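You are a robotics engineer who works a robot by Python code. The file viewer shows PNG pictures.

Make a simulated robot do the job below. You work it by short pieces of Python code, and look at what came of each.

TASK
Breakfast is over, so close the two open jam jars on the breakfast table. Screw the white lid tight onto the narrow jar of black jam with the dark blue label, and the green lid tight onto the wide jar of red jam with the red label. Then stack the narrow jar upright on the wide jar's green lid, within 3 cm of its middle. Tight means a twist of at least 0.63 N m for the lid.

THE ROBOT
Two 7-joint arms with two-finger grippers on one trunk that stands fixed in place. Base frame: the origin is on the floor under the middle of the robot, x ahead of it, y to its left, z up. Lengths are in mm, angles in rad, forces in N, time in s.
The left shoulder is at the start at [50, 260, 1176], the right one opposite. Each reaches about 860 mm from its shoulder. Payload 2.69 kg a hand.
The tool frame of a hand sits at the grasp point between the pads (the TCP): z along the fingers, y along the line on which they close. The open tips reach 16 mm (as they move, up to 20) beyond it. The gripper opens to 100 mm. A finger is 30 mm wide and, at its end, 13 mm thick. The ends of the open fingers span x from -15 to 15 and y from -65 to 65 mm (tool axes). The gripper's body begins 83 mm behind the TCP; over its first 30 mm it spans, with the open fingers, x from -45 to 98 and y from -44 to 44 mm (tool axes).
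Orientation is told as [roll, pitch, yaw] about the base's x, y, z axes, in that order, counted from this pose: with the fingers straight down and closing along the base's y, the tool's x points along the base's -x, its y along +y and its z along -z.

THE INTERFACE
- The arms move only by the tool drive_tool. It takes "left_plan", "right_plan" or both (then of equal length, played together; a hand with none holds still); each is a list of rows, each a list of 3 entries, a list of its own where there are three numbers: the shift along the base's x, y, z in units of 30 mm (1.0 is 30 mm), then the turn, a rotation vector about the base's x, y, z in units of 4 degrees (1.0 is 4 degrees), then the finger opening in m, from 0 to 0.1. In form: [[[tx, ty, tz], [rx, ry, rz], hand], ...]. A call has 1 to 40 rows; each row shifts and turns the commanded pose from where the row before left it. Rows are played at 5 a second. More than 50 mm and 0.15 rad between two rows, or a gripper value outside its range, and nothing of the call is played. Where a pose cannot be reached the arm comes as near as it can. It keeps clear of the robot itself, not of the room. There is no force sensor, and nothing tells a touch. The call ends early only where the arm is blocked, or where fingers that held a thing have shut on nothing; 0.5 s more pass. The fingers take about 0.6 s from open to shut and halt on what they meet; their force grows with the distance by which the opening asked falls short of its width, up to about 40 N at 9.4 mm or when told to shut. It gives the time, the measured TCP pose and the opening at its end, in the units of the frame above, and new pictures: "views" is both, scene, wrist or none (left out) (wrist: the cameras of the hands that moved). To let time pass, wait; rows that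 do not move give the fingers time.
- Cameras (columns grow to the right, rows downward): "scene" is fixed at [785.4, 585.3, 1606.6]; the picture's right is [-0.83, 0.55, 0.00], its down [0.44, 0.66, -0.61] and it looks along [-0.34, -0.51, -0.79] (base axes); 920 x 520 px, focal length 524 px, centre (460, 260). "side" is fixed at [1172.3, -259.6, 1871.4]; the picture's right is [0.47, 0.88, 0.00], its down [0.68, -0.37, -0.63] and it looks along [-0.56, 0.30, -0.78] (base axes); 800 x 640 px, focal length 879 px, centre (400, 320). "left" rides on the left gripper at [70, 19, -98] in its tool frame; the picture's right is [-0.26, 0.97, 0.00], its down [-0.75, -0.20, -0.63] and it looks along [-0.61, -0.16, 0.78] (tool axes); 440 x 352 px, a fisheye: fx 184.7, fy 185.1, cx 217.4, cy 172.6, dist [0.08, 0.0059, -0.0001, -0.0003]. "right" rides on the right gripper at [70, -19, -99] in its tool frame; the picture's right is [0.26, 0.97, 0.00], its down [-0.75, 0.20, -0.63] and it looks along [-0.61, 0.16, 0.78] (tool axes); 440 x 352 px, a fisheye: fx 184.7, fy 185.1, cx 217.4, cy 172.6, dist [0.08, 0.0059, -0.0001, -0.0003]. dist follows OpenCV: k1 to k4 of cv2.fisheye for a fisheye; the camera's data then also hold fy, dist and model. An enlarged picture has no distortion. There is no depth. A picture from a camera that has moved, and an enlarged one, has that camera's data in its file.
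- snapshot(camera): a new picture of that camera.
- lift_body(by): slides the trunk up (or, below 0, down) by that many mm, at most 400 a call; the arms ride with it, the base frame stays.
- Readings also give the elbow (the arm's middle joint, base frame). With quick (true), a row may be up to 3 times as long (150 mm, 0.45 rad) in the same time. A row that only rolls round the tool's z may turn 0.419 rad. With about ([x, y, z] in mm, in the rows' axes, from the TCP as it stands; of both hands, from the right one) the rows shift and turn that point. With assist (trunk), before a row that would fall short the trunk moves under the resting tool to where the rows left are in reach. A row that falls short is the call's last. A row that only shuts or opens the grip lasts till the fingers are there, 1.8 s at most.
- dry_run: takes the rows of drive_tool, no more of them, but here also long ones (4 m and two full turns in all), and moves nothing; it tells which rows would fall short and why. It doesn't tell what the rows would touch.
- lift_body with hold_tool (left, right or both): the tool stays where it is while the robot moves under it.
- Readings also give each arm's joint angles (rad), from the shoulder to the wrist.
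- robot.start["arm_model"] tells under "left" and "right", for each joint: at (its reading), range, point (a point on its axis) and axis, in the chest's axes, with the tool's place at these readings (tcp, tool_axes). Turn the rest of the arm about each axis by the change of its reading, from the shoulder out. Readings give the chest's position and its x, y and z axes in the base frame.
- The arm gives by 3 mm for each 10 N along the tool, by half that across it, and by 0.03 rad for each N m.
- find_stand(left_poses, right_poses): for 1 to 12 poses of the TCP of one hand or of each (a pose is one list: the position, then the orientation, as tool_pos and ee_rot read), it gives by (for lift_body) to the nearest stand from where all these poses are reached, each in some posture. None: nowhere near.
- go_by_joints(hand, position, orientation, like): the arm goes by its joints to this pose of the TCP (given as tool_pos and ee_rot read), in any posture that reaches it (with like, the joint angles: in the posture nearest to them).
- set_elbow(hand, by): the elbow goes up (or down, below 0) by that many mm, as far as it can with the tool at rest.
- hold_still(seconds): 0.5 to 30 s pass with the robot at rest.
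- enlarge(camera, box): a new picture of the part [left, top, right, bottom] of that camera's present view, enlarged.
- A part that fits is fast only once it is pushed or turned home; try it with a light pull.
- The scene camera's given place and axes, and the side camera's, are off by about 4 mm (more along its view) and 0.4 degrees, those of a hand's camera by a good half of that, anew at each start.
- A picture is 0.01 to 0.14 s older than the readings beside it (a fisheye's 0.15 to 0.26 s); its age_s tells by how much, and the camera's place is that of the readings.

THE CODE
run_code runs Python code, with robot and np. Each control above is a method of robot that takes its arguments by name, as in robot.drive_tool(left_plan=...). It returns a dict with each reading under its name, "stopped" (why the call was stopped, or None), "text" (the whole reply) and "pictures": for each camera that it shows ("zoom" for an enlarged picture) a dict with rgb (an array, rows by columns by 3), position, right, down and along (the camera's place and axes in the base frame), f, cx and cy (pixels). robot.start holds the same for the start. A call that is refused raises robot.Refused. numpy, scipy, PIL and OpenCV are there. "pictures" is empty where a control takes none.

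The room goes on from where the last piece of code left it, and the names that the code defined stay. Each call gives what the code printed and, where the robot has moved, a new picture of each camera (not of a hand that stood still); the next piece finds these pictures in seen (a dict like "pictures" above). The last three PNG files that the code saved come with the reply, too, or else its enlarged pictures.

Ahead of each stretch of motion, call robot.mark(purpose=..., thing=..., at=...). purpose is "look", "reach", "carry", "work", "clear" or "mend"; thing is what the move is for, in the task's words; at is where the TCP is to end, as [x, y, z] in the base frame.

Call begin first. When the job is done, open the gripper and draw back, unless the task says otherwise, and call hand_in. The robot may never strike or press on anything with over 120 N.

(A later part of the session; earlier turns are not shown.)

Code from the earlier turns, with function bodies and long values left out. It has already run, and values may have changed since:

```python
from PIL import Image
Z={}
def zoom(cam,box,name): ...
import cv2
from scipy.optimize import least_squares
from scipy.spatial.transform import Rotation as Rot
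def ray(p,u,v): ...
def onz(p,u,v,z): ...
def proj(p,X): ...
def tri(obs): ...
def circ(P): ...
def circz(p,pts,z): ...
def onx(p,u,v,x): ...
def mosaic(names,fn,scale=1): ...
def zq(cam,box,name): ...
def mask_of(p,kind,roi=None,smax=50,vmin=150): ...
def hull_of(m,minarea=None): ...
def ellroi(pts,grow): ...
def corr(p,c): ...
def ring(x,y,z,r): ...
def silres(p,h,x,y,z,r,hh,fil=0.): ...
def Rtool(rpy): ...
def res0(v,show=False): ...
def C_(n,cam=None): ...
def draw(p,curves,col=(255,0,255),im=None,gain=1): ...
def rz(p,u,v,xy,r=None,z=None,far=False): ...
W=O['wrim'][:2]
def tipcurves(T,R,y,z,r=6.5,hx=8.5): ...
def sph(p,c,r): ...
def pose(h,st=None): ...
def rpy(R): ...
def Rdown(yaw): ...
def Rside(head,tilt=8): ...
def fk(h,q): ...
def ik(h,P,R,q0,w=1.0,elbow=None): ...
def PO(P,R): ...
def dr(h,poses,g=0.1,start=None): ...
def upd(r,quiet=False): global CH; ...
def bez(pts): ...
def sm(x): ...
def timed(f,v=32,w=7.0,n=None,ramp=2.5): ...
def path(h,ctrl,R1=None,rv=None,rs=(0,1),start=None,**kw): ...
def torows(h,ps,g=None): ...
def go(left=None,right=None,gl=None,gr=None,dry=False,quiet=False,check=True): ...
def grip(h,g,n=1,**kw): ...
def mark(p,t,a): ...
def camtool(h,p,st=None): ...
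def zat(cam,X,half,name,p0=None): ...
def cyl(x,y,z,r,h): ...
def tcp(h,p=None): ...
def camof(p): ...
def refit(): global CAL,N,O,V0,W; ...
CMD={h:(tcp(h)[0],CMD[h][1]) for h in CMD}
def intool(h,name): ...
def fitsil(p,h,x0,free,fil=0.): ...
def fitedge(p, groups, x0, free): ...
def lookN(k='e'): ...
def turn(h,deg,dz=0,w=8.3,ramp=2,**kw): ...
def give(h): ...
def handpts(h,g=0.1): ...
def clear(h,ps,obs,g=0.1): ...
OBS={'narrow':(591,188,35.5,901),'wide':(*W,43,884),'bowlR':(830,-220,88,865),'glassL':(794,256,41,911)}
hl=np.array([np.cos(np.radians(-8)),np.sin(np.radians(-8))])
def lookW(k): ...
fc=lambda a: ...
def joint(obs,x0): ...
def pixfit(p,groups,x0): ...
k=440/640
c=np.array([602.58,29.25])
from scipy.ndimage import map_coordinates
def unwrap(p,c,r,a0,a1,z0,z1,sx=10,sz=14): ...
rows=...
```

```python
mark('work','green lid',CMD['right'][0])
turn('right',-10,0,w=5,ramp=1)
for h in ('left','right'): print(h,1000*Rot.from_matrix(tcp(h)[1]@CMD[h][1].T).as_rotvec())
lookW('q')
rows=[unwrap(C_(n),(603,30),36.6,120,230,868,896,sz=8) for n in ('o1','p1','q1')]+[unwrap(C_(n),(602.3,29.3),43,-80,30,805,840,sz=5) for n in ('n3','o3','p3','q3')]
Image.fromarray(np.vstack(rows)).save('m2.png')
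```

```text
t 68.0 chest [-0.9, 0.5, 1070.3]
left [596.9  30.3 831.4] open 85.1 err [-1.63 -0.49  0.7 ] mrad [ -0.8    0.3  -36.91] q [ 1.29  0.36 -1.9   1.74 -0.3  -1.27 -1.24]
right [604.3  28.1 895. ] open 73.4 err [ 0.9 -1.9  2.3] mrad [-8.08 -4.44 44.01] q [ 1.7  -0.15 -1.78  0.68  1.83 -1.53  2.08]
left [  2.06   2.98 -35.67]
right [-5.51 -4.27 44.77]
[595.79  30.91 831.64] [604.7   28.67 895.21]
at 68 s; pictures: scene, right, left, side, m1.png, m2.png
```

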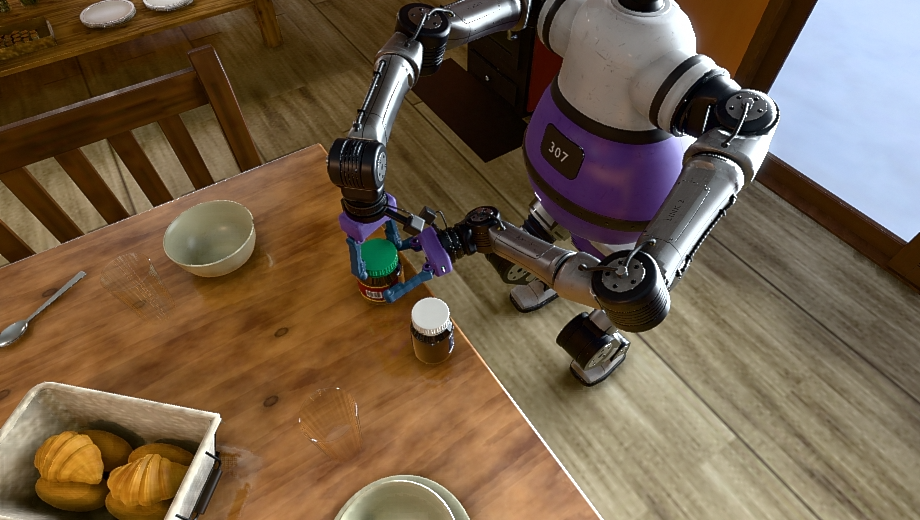

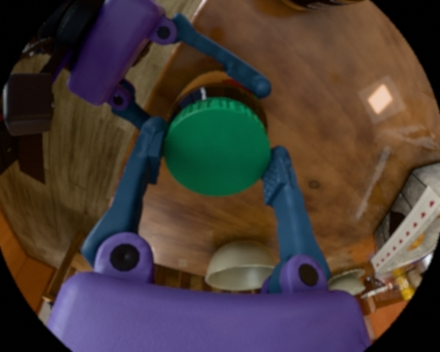

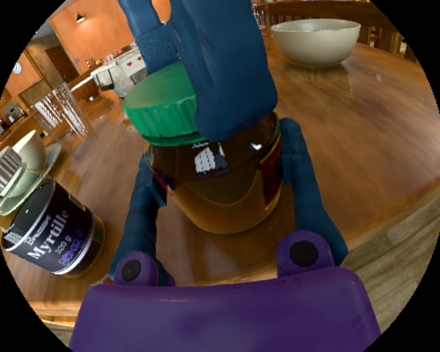

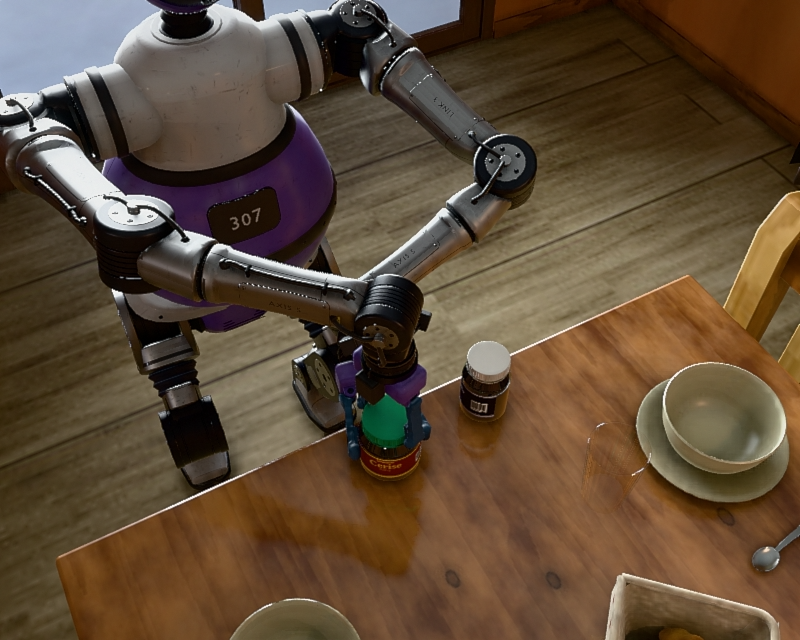

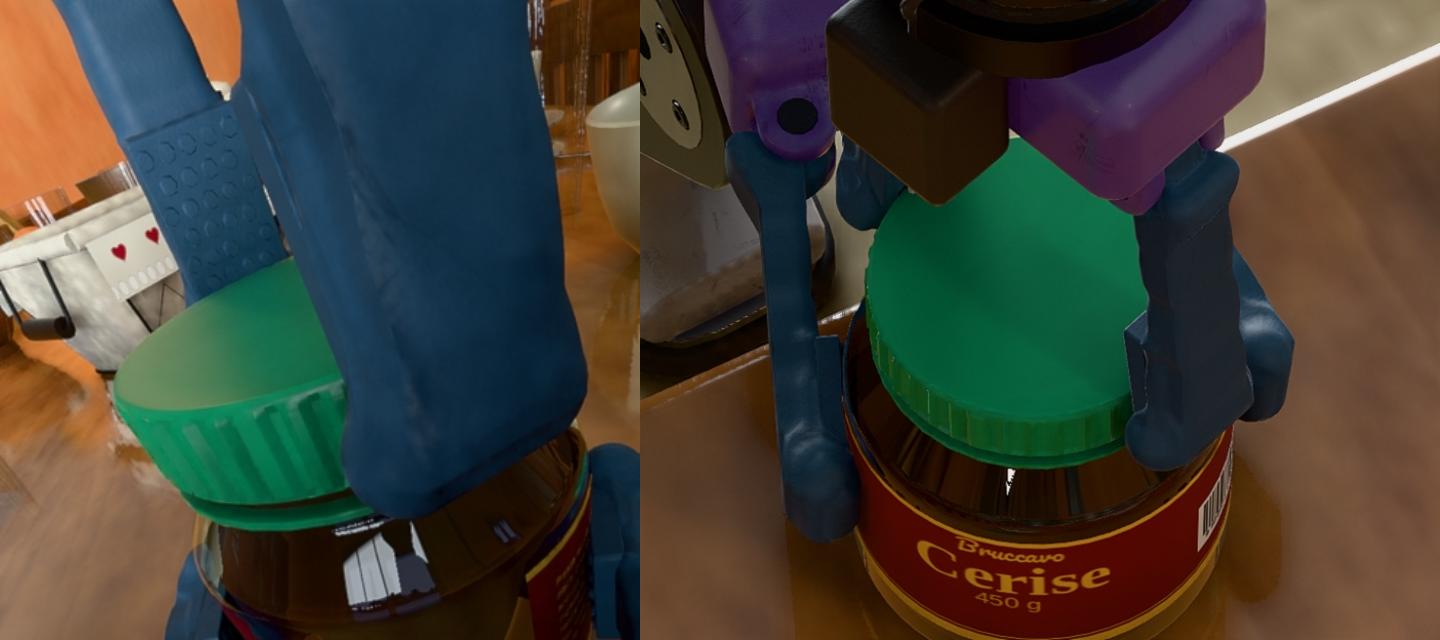

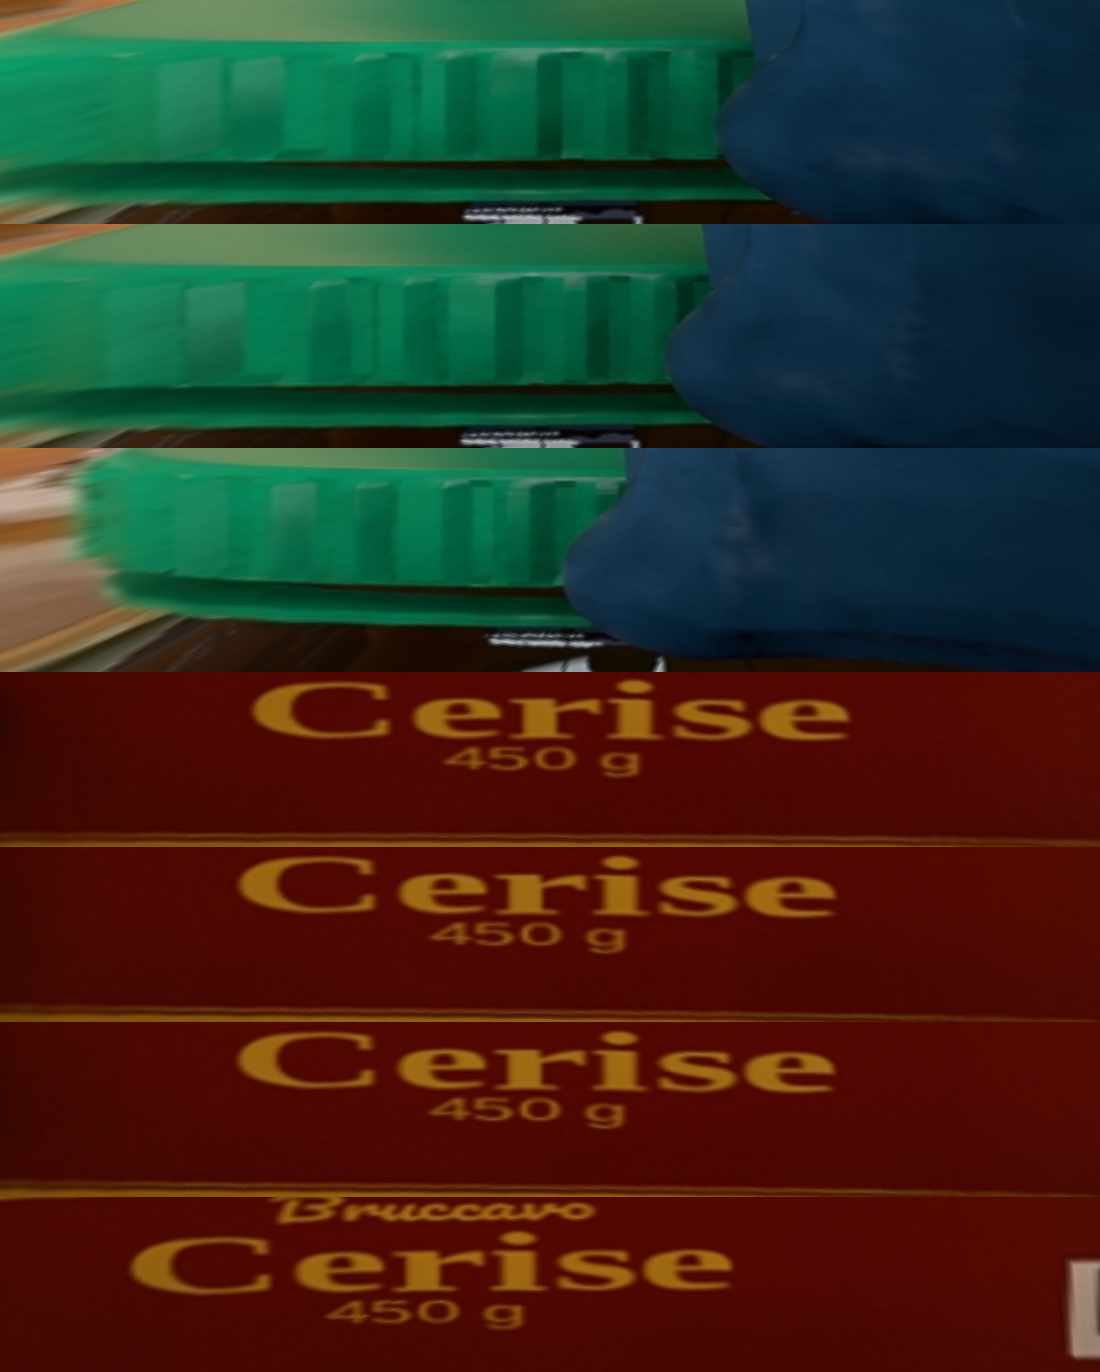

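```python
P0=CMD['right'][0];endR=np.array([520,-230,1020.])
psR=path('right',[P0+[0,0,45],P0+[0,-20,90],[595,-130,1010],endR],v=38)
OBS['wide']=(605,29,43,890);OBS['narrow']=(591,187.5,35.5,902)
for p,_ in psR: print(p)
mark('clear','green lid',endR)
go(left=[CMD['left']],right=[CMD['right']],gl=0.1,gr=0.088,check=False)
go(right=psR)
p=zat('side',[600,110,850],95,'r3');a=draw(p,[ring(605,29,890,36.8),ring(591,187.5,901,29.7)])
p=zat('left',[605,29,860],90,'r1');Image.fromarray(np.hstack([a,cv2.resize(p['rgb'],(640,640))])).save('m1.png')
p=zat('scene',[600,110,850],75,'r4');Image.fromarray(draw(p,[ring(605,29,890,36.8),ring(591,187.5,901,29.7)])).save('m2.png')
```

```text
[603.4   29.8  899.56]
[603.26  25.99 919.73]
[601.78   7.37 948.13]
[598.28 -20.23 968.07]
[592.88 -50.94 982.32]
[585.65 -82.71 993.07]
[ 576.51 -114.7  1001.46]
[ 565.28 -146.43 1008.12]
[ 551.67 -177.49 1013.39]
[ 535.33 -207.37 1017.49]
[ 524.04 -224.48 1019.43]
[ 520. -230. 1020.]
t 68.8 chest [-0.2, 0.5, 1070.2]
left [600.6  28.7 829.2] open 99.8 err [ 2.07 -2.09 -1.5 ] mrad [-2.19  0.46 -1.81] q [ 1.29  0.34 -1.89  1.71 -0.29 -1.31 -1.24]
right [602.8  30.5 890.1] open 87.5 err [-0.6  0.5 -2.6] mrad [-0.59  6.05  1.  ] q [ 1.7  -0.16 -1.79  0.68  1.83 -1.52  2.13]
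t 71.7 chest [-0.3, 0.5, 1069.9]
left [600.6  28.9 829. ] open 99.8 err [ 2.07 -1.89 -1.7 ] mrad [-1.76 -0.6   3.15] q [ 1.29  0.34 -1.88  1.72 -0.29 -1.31 -1.24]
right [ 518.4 -228.7 1019.5] open 87.5 err [-1.6  1.3 -0.5] mrad [-0.07  4.12 -0.  ] q [ 1.99  0.69 -1.72  1.54  1.89 -1.7   2.15]
at 72 s; pictures: scene, right, left, side, m1.png, m2.png
```

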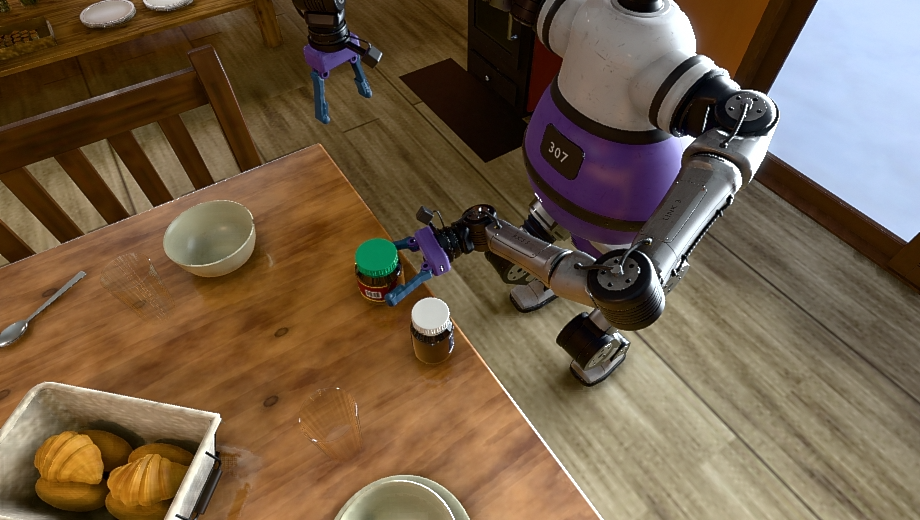

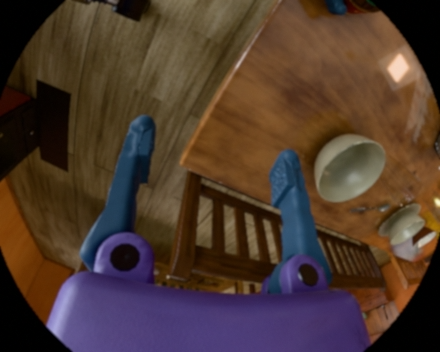

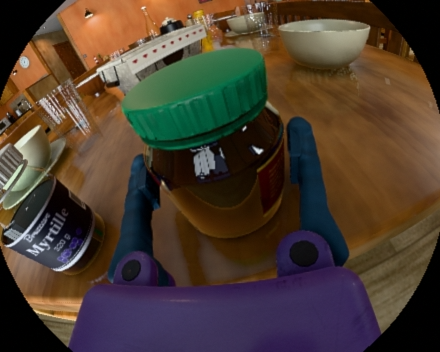

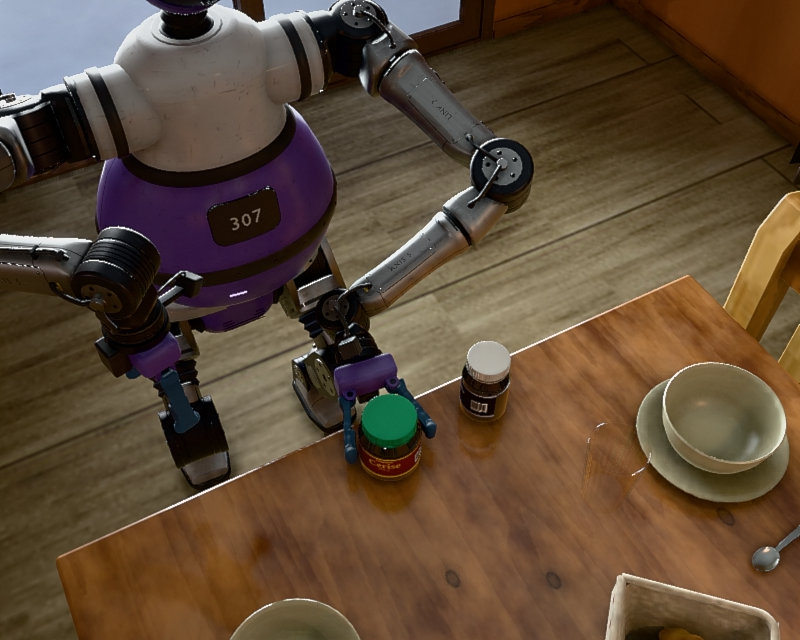

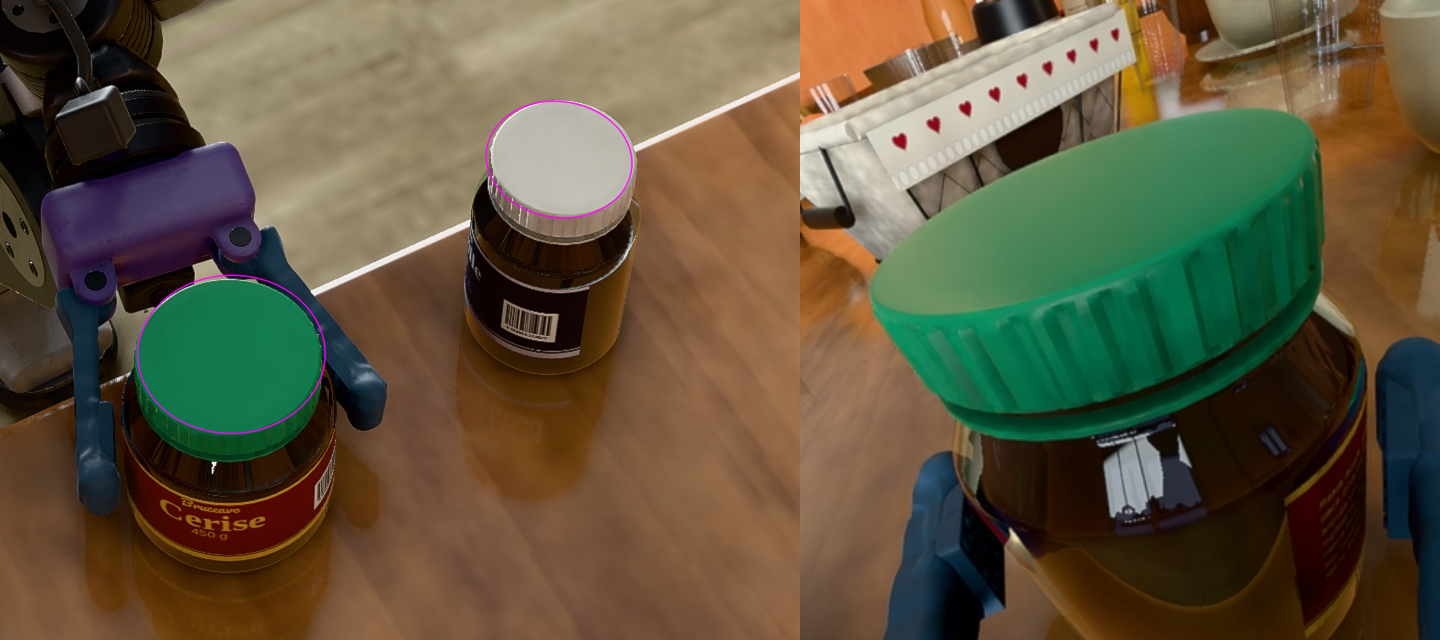

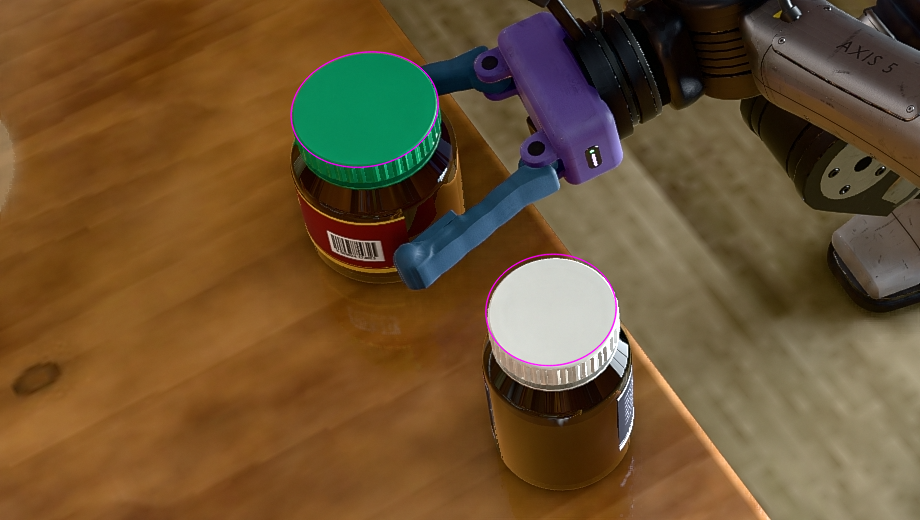

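```python
W3=np.array([605.,28.]);N3=np.array([591.5,189.])
OBS['wide']=(*W3,43,890);OBS['narrow']=(*N3,35.5,902)
P0=CMD['left'][0];Rn=Rside(0);zn=Rn[:,2];GN=np.r_[N3+[-1.3,0.8],839]
hl3=np.r_[hl,0]
psL=path('left',[P0-70*hl3,P0-125*hl3+[0,0,5],GN-[125,0,0],GN-[70,0,0],GN],Rn,rs=(0.2,0.8),v=28,ramp=3)
for p,_ in psL: print(p)
clear('left',psL,{k:OBS[k] for k in ('wide','narrow')});go(left=psL,dry=True)
ST_=np.r_[W3+[-1.3,0.8],839+100]
psS=path('left',[GN+[0,0,90],GN+[0,-10,150],ST_+[0,40,45],ST_+[0,0,40],ST_+[0,0,8]],start=(GN,Rn),v=26,ramp=3)
for p,_ in psS: print(p,np.linalg.norm(p[:2]-W3).round(),'base z',(p[2]-49).round())
print(dr('left',psL+psS))
```

```text
[594.2   31.4  830.71]
[581.23  33.39 830.82]
[559.91  38.18 831.3 ]
[535.87  48.48 832.29]
[515.82  65.2  833.57]
[501.98  87.34 834.93]
[495.27 112.58 836.2 ]
[496.31 138.67 837.31]
[506.48 162.65 838.18]
[526.05 179.77 838.72]
[550.93 187.73 838.95]
[572.7  189.62 839.  ]
[585.83 189.8  839.  ]
[590.2 189.8 839. ]
wide [ 1  5 10 22 34 46 54 59 63 62 58 54 54 54]
narrow [60 58 53 48 43 39 37 38 33 26 17 12  8  6]
table [21 24 25 26 27 29 30 31 32 32 33 33 33 28]
14 rows every row is in reach
[590.2  189.79 843.07] 162.0 base z 794.0
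[590.21 189.62 855.26] 162.0 base z 806.0
[590.28 188.53 875.56] 161.0 base z 827.0
[590.58 184.92 899.66] 158.0 base z 851.0
[591.29 177.24 922.76] 150.0 base z 874.0
[592.57 164.05 943.14] 137.0 base z 894.0
[594.38 145.52 958.77] 118.0 base z 910.0
[596.49 123.54 969.  ] 96.0 base z 920.0
[598.67  99.88 974.4 ] 72.0 base z 925.0
[600.74  75.64 975.52] 48.0 base z 927.0
[602.54  51.66 971.78] 24.0 base z 923.0
[603.54  34.18 961.93] 6.0 base z 913.0
[603.7   29.09 951.05] 2.0 base z 902.0
[603.7  28.8 947. ] 2.0 base z 898.0
every row is in reach
at 72 s; pictures: scene, side
```

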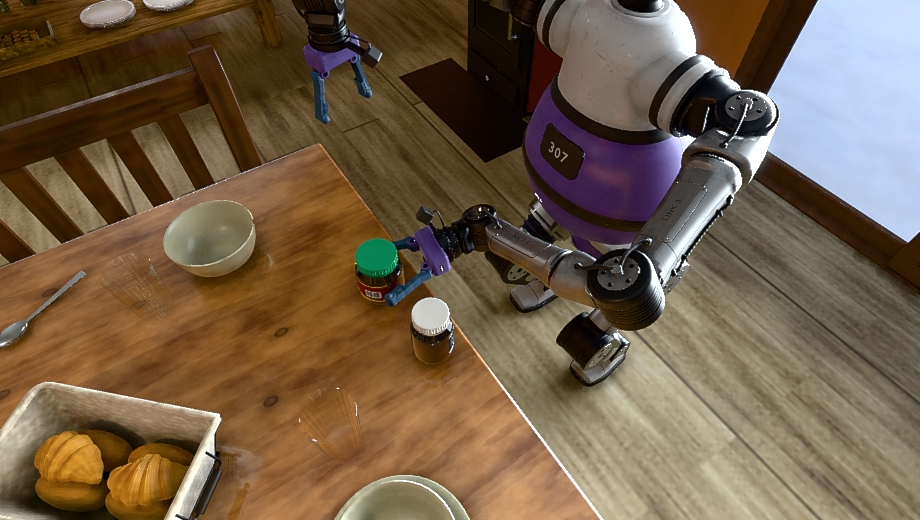

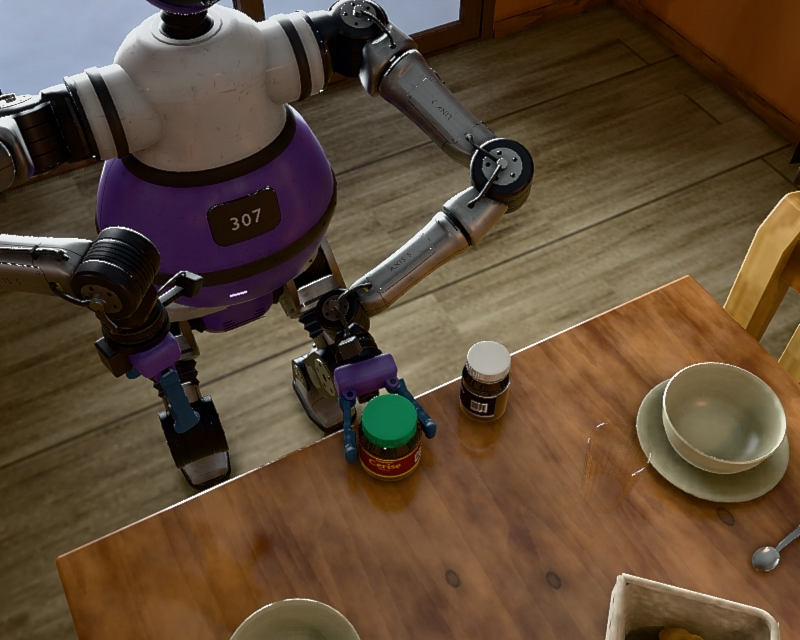

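```python
mark('reach','narrow jar of black jam',GN)
go(left=psL,quiet=True)
grip('left',0.055)
p=zat('side',[*W3,850],50,'s3');q=zat('scene',[*W3,850],42,'s4')
hs=hull_of(mask_of(Z['s3'],'g'));hc=hull_of(mask_of(Z['s4'],'g'))
s=least_squares(lambda x:np.r_[silres(p,hs,*x[:3],36.7,x[3],fil=.8),silres(q,hc,*x[:3],36.7,x[3],fil=.8)],[*W3,888,18]);print(s.x,np.abs(s.fun).max())
p=zat('side',[*N3,850],50,'s5');Image.fromarray(p['rgb']).save('m1.png')
```

```text
t 75.8 chest [-0.3, 0.4, 1070.0]
left [589.4 189.  838.5] open 68.4 err [-0.8 -0.8 -0.5] mrad [-2.37  0.15  1.76] q [ 1.34  0.73 -1.94  1.94 -0.35 -1.29 -1.18]
right [ 518.5 -228.7 1019.5] open 87.5 err [-1.5  1.3 -0.5] mrad [-0.59  6.05 -0.  ] q [ 2.01  0.69 -1.75  1.54  1.9  -1.69  2.15]
[604.65  27.65 888.26  19.18] 1.4239247111664524
at 76 s; pictures: scene, left, side, m1.png
```

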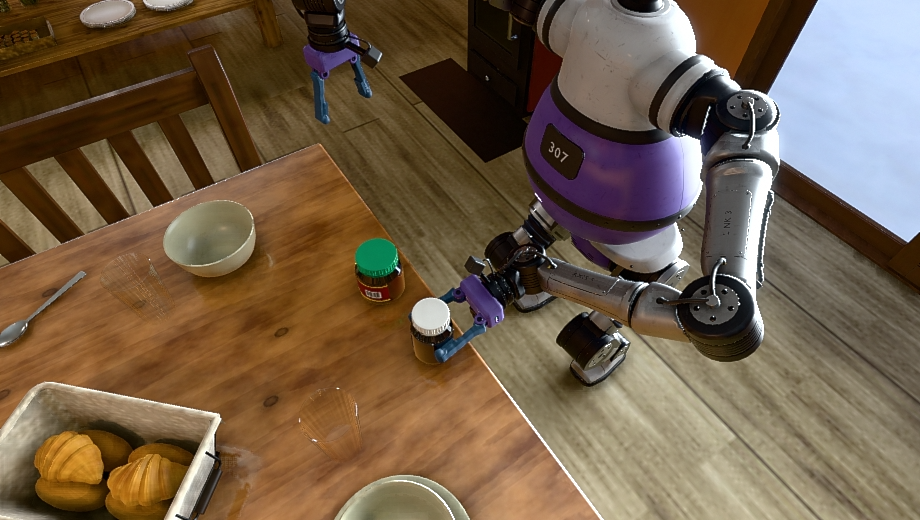

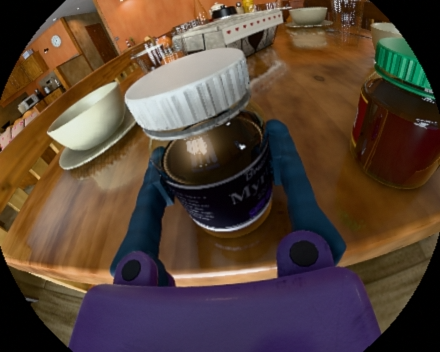

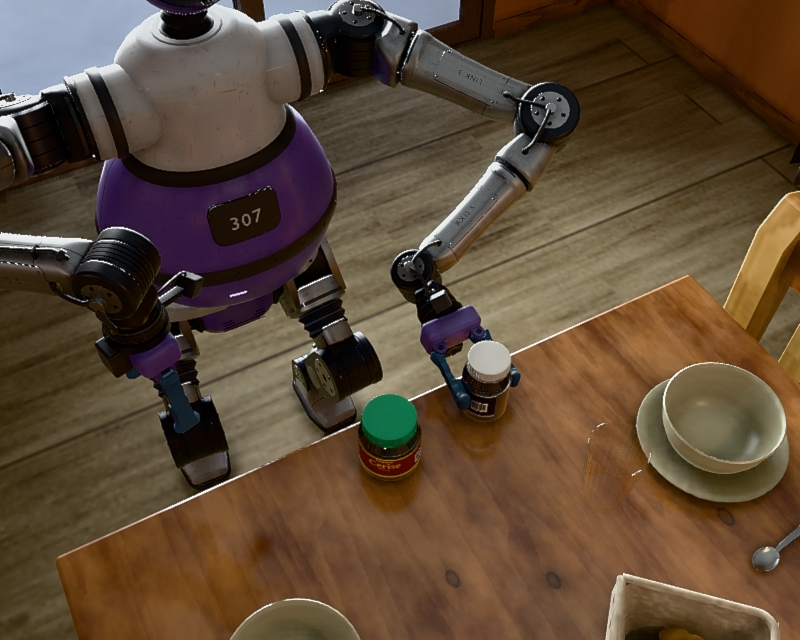

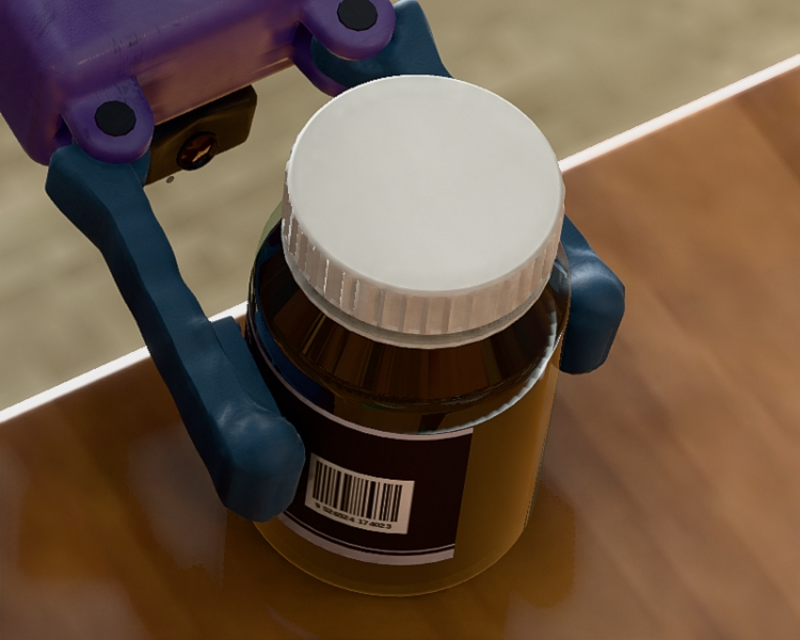

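```python
ST_=np.array([601.5,29,938.5])
mark('carry','narrow jar of black jam',ST_)
psS=path('left',[GN+[0,0,90],GN+[0,-10,150],ST_+[0,30,45],ST_+[0,0,45],ST_+[0,0,25],ST_],v=26,ramp=5)
for p,_ in psS: print(p,np.linalg.norm(p[:2]-W3).round(),'base z',(p[2]-51).round())
go(left=psS)
p=zat('side',[*W3,900],75,'t3');a=p['rgb'];p=zat('left',[*W3,900],80,'t1');Image.fromarray(np.hstack([a,cv2.resize(p['rgb'],(640,640))])).save('m1.png')
q=zat('scene',[*W3,900],58,'t4');Image.fromarray(q['rgb']).save('m2.png')
```

```text
[590.2  189.8  841.51] 162.0 base z 791.0
[590.2  189.73 849.03] 162.0 base z 798.0
[590.22 189.37 861.57] 162.0 base z 811.0
[590.3  187.98 879.06] 161.0 base z 828.0
[590.58 183.8  901.23] 156.0 base z 850.0
[591.27 174.5  924.44] 147.0 base z 873.0
[592.44 159.37 944.3 ] 132.0 base z 893.0
[593.99 139.37 959.24] 112.0 base z 908.0
[595.75 116.46 969.18] 89.0 base z 918.0
[597.56  92.1  974.73] 65.0 base z 924.0
[599.31  67.15 975.98] 40.0 base z 925.0
[600.71  45.12 971.75] 18.0 base z 921.0
[601.4   32.05 960.66] 5.0 base z 910.0
[601.5   29.21 948.53] 4.0 base z 898.0
[601.5   29.   941.01] 4.0 base z 890.0
[601.5  29.  938.5] 4.0 base z 888.0
t 79.3 chest [-0.6, 0.3, 1070.6]
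left [603.5  28.1 940.5] open 68.4 err [ 2.  -0.9  2. ] mrad [-2.33 -1.85  1.76] q [ 1.5   0.3  -1.8   1.81 -0.   -1.51 -1.35]
right [ 518.3 -228.7 1019.8] open 87.5 err [-1.7  1.3 -0.2] mrad [-0.07  4.12 -0.  ] q [ 2.01  0.69 -1.75  1.54  1.9  -1.69  2.15]
at 79 s; pictures: scene, left, side, m1.png, m2.png
```

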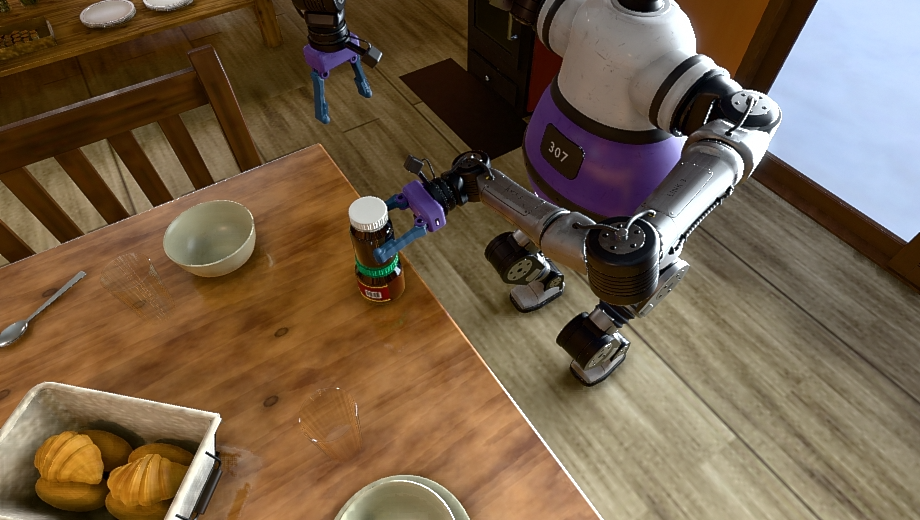

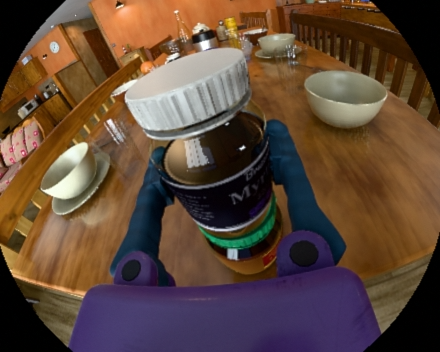

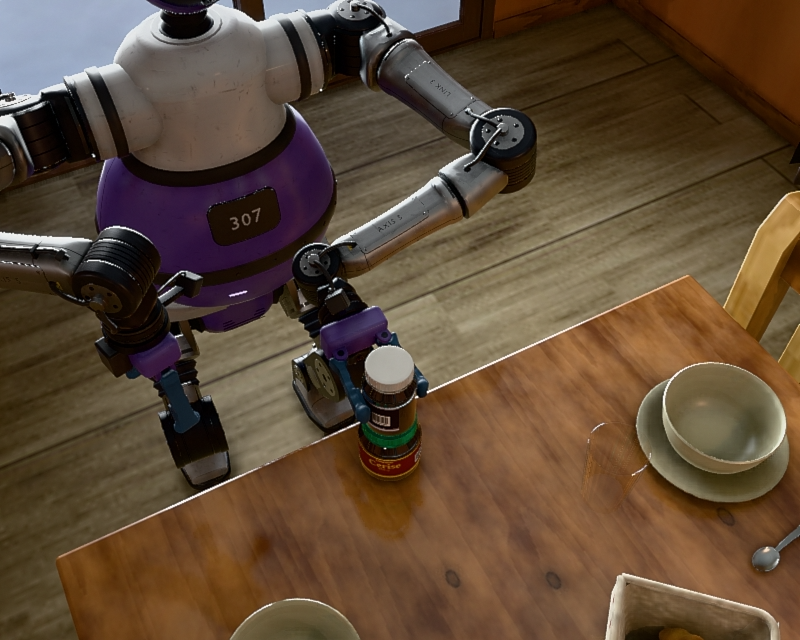

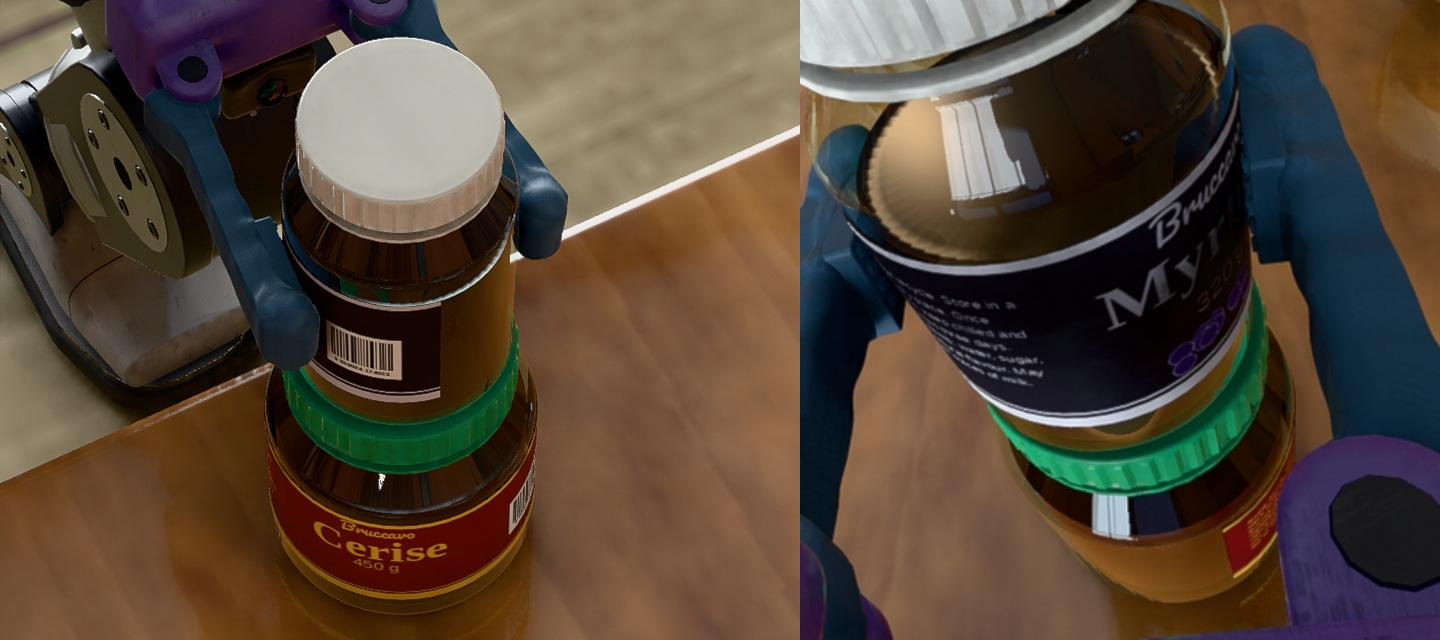

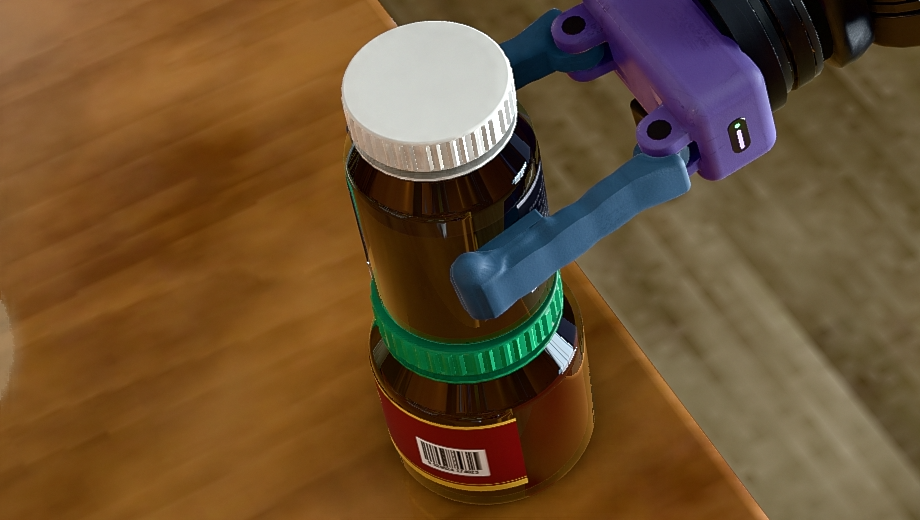

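```python
endL=np.array([475,170,1000.])
ps=path('left',[ST_-70*zn,ST_-135*zn,endL],v=32)
clear('left',ps,{'stack':(*W3,35.5,1003)})
mark('clear','narrow jar of black jam',endL)
grip('left',0.1,quiet=True)
go(left=ps)
p=zat('side',[*W3,900],80,'u3');q=zat('scene',[*W3,900],62,'u4')
Image.fromarray(np.hstack([p['rgb'][:,150:650],cv2.resize(q['rgb'][:,250:670],(517,640))])).save('m1.png')
```

```text
stack [ 9 14 25 41 56 67 76 87 96 99]
table [117 120 125 132 141 151 161 170 176 178]
t 82.6 chest [-0.0, 0.3, 1069.1]
left [ 475.6  168.1 1000.7] open 99.8 err [ 0.6 -1.9  0.7] mrad [-1.52 -0.84  2.7 ] q [ 1.62  0.81 -1.8   2.49  0.02 -1.67 -1.41]
right [ 518.6 -228.6 1019.4] open 87.5 err [-1.4  1.4 -0.6] mrad [-0.59  6.05 -0.  ] q [ 2.01  0.69 -1.74  1.54  1.91 -1.69  2.15]
at 83 s; pictures: scene, left, side, m1.png
```

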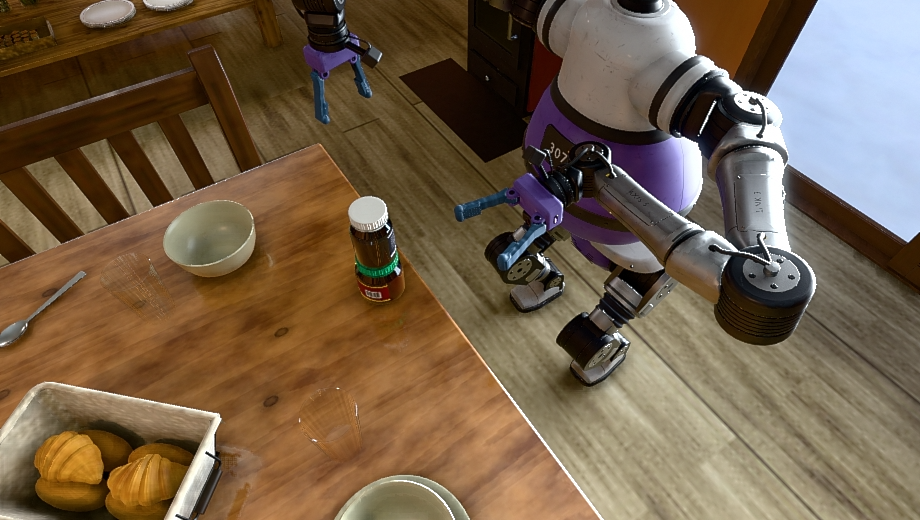

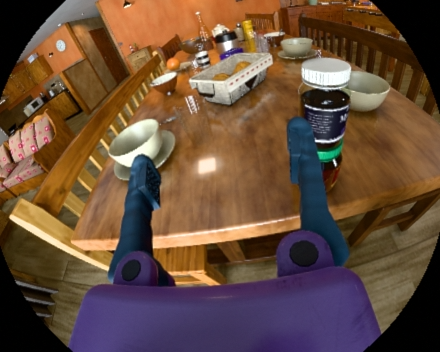

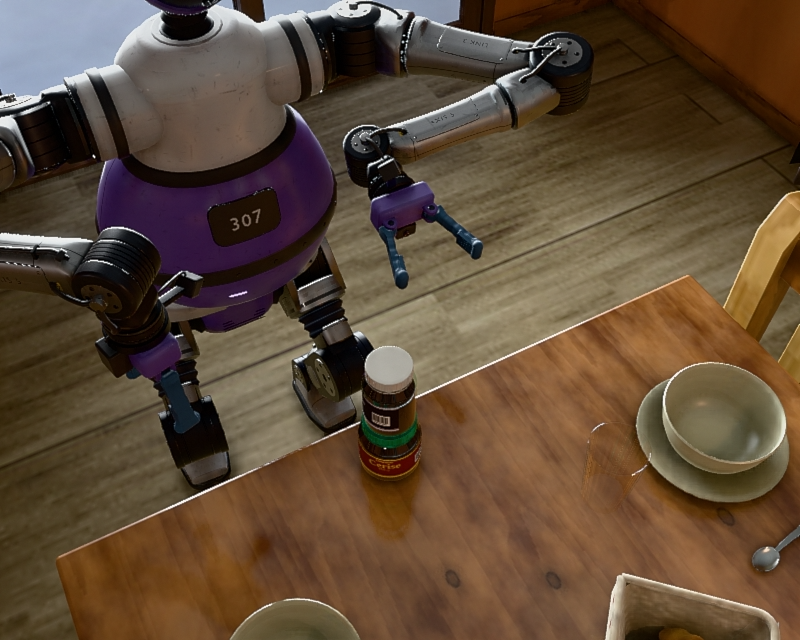

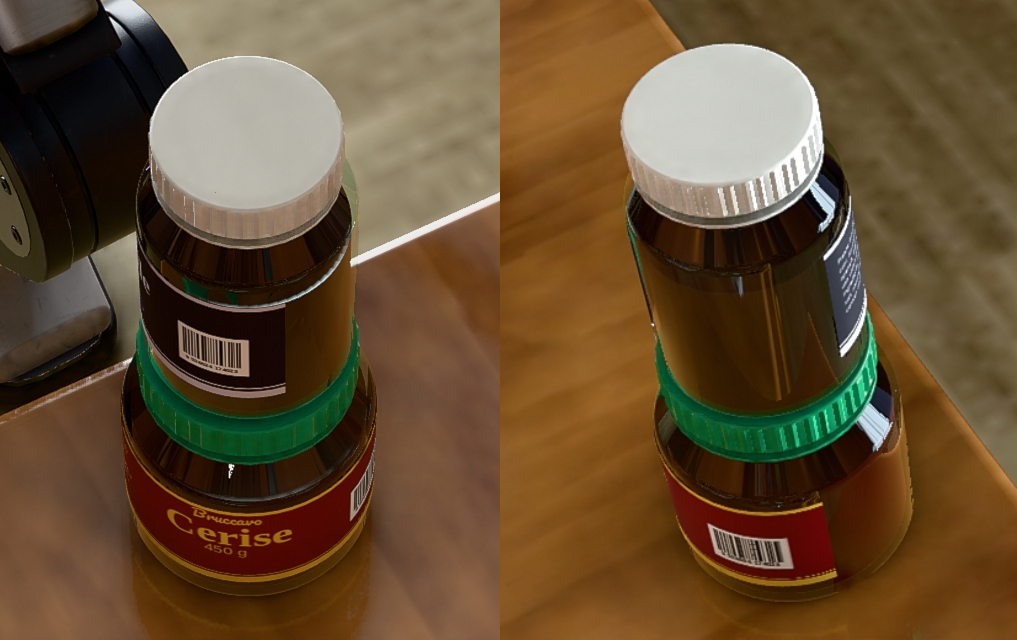

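```python
sT=np.array([(246,56),(190,73),(302,72),(150,130),(343,130),(246,210)])+[150,0]
cT=(np.array([(728,44),(660,63),(790,60),(622,122),(820,108),(712,186)])-[500,0])*520/640+[250,0]
x,e=joint([(C_('u3'),sT,0,29.3),(C_('u4'),cT,0,29.3)],[*W3,1002]);print('white lid top',x,e,'offset',np.linalg.norm(x[:2]-[604.65,27.65]))
print('wide jar moved by',np.linalg.norm(W-[604.65,27.65]))
```

```text
white lid top [ 603.78   28.52 1002.08] 1.45 offset 1.233411214627877
wide jar moved by 31.07035076005162
at 83 s; pictures: none, as the robot has not moved
```

Request:
hand_in()

```text
Handed in.
```

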